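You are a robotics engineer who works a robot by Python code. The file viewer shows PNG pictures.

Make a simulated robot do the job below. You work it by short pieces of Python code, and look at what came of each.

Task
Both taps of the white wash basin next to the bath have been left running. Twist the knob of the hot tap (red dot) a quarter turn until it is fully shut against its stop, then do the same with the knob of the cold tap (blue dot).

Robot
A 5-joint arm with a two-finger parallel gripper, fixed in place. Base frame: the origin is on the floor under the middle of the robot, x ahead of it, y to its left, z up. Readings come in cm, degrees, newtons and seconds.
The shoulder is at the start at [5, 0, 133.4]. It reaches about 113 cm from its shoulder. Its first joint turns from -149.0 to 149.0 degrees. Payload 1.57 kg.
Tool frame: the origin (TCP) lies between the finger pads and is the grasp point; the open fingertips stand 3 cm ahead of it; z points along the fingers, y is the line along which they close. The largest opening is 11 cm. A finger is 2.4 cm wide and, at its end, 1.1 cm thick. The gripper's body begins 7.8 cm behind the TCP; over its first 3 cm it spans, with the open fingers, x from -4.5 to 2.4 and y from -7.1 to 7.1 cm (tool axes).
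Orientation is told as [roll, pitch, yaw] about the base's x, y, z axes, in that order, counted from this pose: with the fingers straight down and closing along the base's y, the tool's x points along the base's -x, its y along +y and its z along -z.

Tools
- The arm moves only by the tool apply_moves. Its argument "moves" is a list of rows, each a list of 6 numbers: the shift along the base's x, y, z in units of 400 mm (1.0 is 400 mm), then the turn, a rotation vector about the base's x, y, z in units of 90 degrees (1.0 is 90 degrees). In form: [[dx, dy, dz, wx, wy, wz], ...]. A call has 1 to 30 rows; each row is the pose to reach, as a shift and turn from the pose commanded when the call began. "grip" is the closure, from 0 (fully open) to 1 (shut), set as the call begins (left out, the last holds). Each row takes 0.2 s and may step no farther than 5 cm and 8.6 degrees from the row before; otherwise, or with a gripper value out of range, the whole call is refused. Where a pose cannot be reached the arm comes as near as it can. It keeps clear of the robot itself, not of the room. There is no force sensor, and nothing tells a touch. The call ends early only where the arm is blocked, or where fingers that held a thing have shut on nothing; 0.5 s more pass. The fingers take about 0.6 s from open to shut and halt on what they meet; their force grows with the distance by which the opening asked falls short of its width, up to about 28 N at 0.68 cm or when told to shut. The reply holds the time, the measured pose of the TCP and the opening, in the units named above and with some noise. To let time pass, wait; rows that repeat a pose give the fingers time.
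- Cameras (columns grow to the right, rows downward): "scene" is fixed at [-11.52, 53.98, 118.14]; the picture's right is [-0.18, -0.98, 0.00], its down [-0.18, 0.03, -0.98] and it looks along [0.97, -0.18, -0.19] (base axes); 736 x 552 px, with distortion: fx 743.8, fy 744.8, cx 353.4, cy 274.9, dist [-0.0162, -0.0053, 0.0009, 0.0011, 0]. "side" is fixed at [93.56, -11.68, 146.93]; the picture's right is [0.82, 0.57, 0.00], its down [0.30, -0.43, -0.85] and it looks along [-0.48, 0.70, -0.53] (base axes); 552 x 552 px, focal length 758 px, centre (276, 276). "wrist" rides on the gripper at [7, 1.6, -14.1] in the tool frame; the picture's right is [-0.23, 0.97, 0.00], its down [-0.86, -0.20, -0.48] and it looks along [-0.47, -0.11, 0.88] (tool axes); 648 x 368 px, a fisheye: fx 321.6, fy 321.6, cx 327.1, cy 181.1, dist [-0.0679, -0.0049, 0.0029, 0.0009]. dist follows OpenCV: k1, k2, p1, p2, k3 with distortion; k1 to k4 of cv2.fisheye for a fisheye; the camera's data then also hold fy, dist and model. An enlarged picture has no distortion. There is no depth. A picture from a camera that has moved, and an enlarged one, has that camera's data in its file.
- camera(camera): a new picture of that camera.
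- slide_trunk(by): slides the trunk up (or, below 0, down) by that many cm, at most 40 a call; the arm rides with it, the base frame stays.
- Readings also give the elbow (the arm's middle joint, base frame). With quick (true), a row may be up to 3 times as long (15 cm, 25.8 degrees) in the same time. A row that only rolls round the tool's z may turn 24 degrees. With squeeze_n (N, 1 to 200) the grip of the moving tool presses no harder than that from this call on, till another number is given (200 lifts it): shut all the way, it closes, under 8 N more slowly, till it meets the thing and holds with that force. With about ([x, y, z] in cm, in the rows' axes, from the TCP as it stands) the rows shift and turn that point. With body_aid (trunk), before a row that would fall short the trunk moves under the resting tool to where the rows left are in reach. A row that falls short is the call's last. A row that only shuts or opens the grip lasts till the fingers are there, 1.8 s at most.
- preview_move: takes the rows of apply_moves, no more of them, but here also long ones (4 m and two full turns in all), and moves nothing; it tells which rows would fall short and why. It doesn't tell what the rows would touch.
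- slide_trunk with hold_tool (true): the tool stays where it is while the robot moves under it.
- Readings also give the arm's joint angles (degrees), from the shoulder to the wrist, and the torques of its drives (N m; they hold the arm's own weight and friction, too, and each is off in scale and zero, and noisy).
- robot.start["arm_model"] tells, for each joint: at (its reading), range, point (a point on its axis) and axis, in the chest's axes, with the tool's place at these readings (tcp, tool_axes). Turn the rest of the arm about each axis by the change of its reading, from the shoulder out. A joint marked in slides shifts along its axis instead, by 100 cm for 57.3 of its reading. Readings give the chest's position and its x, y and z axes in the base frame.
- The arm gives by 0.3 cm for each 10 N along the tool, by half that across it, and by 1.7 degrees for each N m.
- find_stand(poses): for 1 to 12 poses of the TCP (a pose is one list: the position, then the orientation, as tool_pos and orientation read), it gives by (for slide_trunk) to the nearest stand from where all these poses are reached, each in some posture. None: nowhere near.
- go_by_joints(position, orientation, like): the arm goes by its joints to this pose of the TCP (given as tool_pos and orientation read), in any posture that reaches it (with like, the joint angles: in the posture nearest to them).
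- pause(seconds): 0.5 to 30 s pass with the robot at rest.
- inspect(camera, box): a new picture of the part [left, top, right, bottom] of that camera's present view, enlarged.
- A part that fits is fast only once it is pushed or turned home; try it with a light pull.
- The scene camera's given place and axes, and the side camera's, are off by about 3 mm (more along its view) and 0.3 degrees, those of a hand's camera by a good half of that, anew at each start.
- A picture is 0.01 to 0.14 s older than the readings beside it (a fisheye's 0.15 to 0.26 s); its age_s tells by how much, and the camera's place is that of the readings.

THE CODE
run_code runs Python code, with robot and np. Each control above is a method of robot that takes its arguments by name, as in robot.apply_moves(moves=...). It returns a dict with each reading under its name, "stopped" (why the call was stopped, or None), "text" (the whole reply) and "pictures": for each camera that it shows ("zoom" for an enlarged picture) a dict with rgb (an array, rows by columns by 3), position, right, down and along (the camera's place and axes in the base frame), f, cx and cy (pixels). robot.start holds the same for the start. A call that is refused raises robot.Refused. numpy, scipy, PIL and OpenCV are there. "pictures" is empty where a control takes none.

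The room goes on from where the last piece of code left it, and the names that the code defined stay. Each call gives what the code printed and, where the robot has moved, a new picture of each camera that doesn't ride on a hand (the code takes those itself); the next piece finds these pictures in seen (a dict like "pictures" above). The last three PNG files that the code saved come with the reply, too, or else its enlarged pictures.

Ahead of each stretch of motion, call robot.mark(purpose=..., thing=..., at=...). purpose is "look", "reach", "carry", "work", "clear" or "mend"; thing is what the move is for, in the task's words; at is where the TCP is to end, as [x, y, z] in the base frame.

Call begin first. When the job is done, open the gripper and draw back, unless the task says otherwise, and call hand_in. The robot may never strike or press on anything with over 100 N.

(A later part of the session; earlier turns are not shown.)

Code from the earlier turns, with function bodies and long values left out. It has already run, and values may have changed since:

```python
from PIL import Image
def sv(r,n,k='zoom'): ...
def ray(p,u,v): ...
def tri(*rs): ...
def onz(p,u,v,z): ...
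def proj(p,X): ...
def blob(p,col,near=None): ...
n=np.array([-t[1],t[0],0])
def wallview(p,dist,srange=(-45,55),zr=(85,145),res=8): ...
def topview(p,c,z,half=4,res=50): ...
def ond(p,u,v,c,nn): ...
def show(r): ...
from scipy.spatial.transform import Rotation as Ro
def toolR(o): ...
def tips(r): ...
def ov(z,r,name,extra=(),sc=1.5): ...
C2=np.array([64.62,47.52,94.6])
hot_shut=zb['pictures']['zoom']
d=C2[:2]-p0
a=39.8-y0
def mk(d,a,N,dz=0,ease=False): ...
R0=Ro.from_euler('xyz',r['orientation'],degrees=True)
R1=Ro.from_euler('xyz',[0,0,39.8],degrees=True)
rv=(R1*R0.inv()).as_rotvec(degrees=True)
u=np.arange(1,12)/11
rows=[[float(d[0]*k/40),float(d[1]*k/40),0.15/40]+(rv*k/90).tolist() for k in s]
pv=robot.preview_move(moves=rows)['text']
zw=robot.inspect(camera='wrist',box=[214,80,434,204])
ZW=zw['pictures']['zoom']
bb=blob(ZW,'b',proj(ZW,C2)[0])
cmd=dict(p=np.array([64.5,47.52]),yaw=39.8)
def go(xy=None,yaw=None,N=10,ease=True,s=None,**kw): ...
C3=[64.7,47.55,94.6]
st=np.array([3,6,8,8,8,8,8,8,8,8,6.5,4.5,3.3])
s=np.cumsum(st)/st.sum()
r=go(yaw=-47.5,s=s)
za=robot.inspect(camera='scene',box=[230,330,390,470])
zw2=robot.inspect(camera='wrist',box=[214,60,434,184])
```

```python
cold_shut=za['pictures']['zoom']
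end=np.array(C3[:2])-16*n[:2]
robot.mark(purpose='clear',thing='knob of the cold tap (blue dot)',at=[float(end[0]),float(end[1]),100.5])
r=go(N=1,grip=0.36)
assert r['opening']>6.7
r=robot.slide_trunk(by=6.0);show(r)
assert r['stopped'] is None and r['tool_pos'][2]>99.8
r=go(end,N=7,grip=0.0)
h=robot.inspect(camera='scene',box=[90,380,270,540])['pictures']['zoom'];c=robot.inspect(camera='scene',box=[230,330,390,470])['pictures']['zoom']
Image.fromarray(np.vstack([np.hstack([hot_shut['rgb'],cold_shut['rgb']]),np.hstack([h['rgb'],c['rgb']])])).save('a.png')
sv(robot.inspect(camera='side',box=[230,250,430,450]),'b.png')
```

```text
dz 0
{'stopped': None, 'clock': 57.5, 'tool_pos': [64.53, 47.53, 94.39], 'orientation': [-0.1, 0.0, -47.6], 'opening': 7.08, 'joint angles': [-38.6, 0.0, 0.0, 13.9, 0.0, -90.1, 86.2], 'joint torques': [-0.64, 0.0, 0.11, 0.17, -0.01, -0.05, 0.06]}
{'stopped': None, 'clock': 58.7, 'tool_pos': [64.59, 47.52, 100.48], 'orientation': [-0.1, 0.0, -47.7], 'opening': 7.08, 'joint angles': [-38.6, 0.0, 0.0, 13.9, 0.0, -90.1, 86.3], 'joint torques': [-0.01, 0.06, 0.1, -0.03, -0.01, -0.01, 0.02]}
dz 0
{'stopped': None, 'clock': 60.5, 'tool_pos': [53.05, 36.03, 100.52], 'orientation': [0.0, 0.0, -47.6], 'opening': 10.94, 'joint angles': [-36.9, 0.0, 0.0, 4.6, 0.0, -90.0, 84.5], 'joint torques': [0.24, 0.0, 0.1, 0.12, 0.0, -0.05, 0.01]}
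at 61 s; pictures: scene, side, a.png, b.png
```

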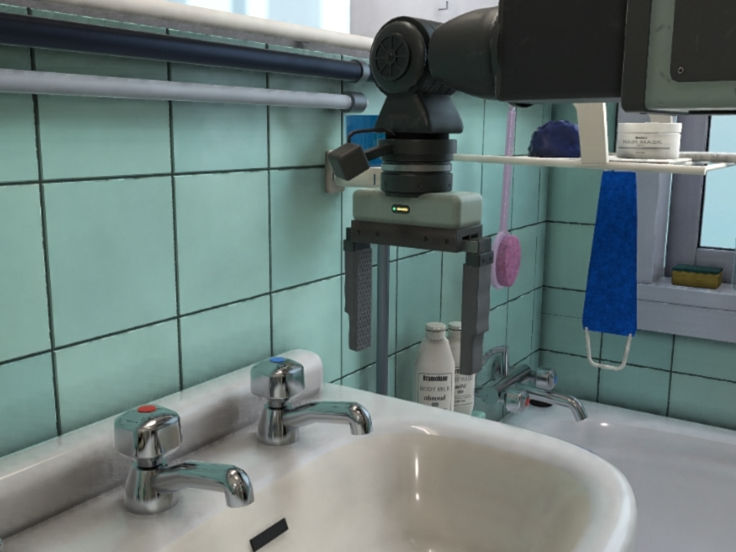

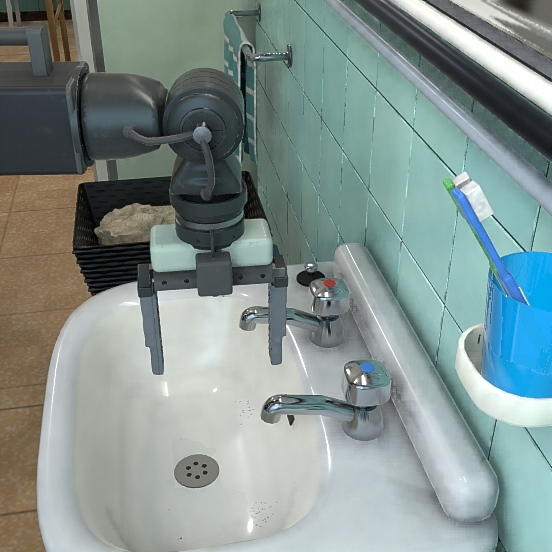

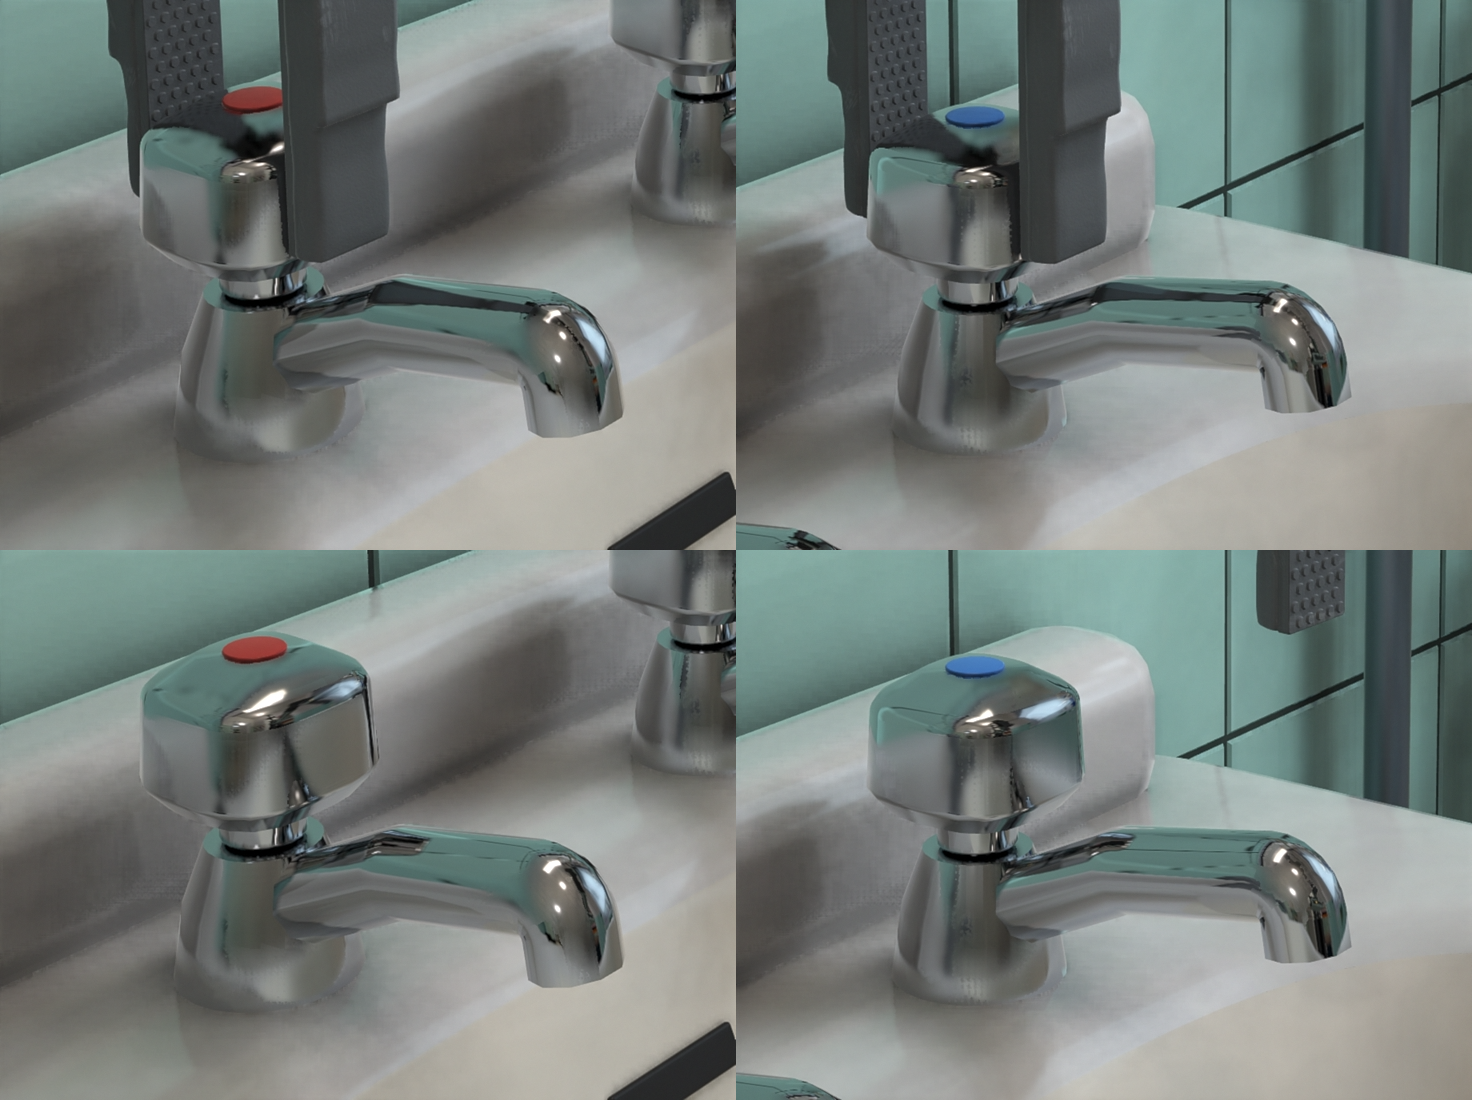

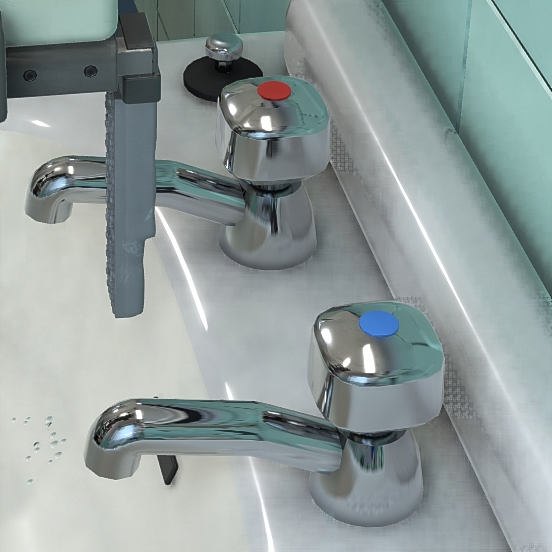

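Request:
hand_in()

```text
Handed in.
```

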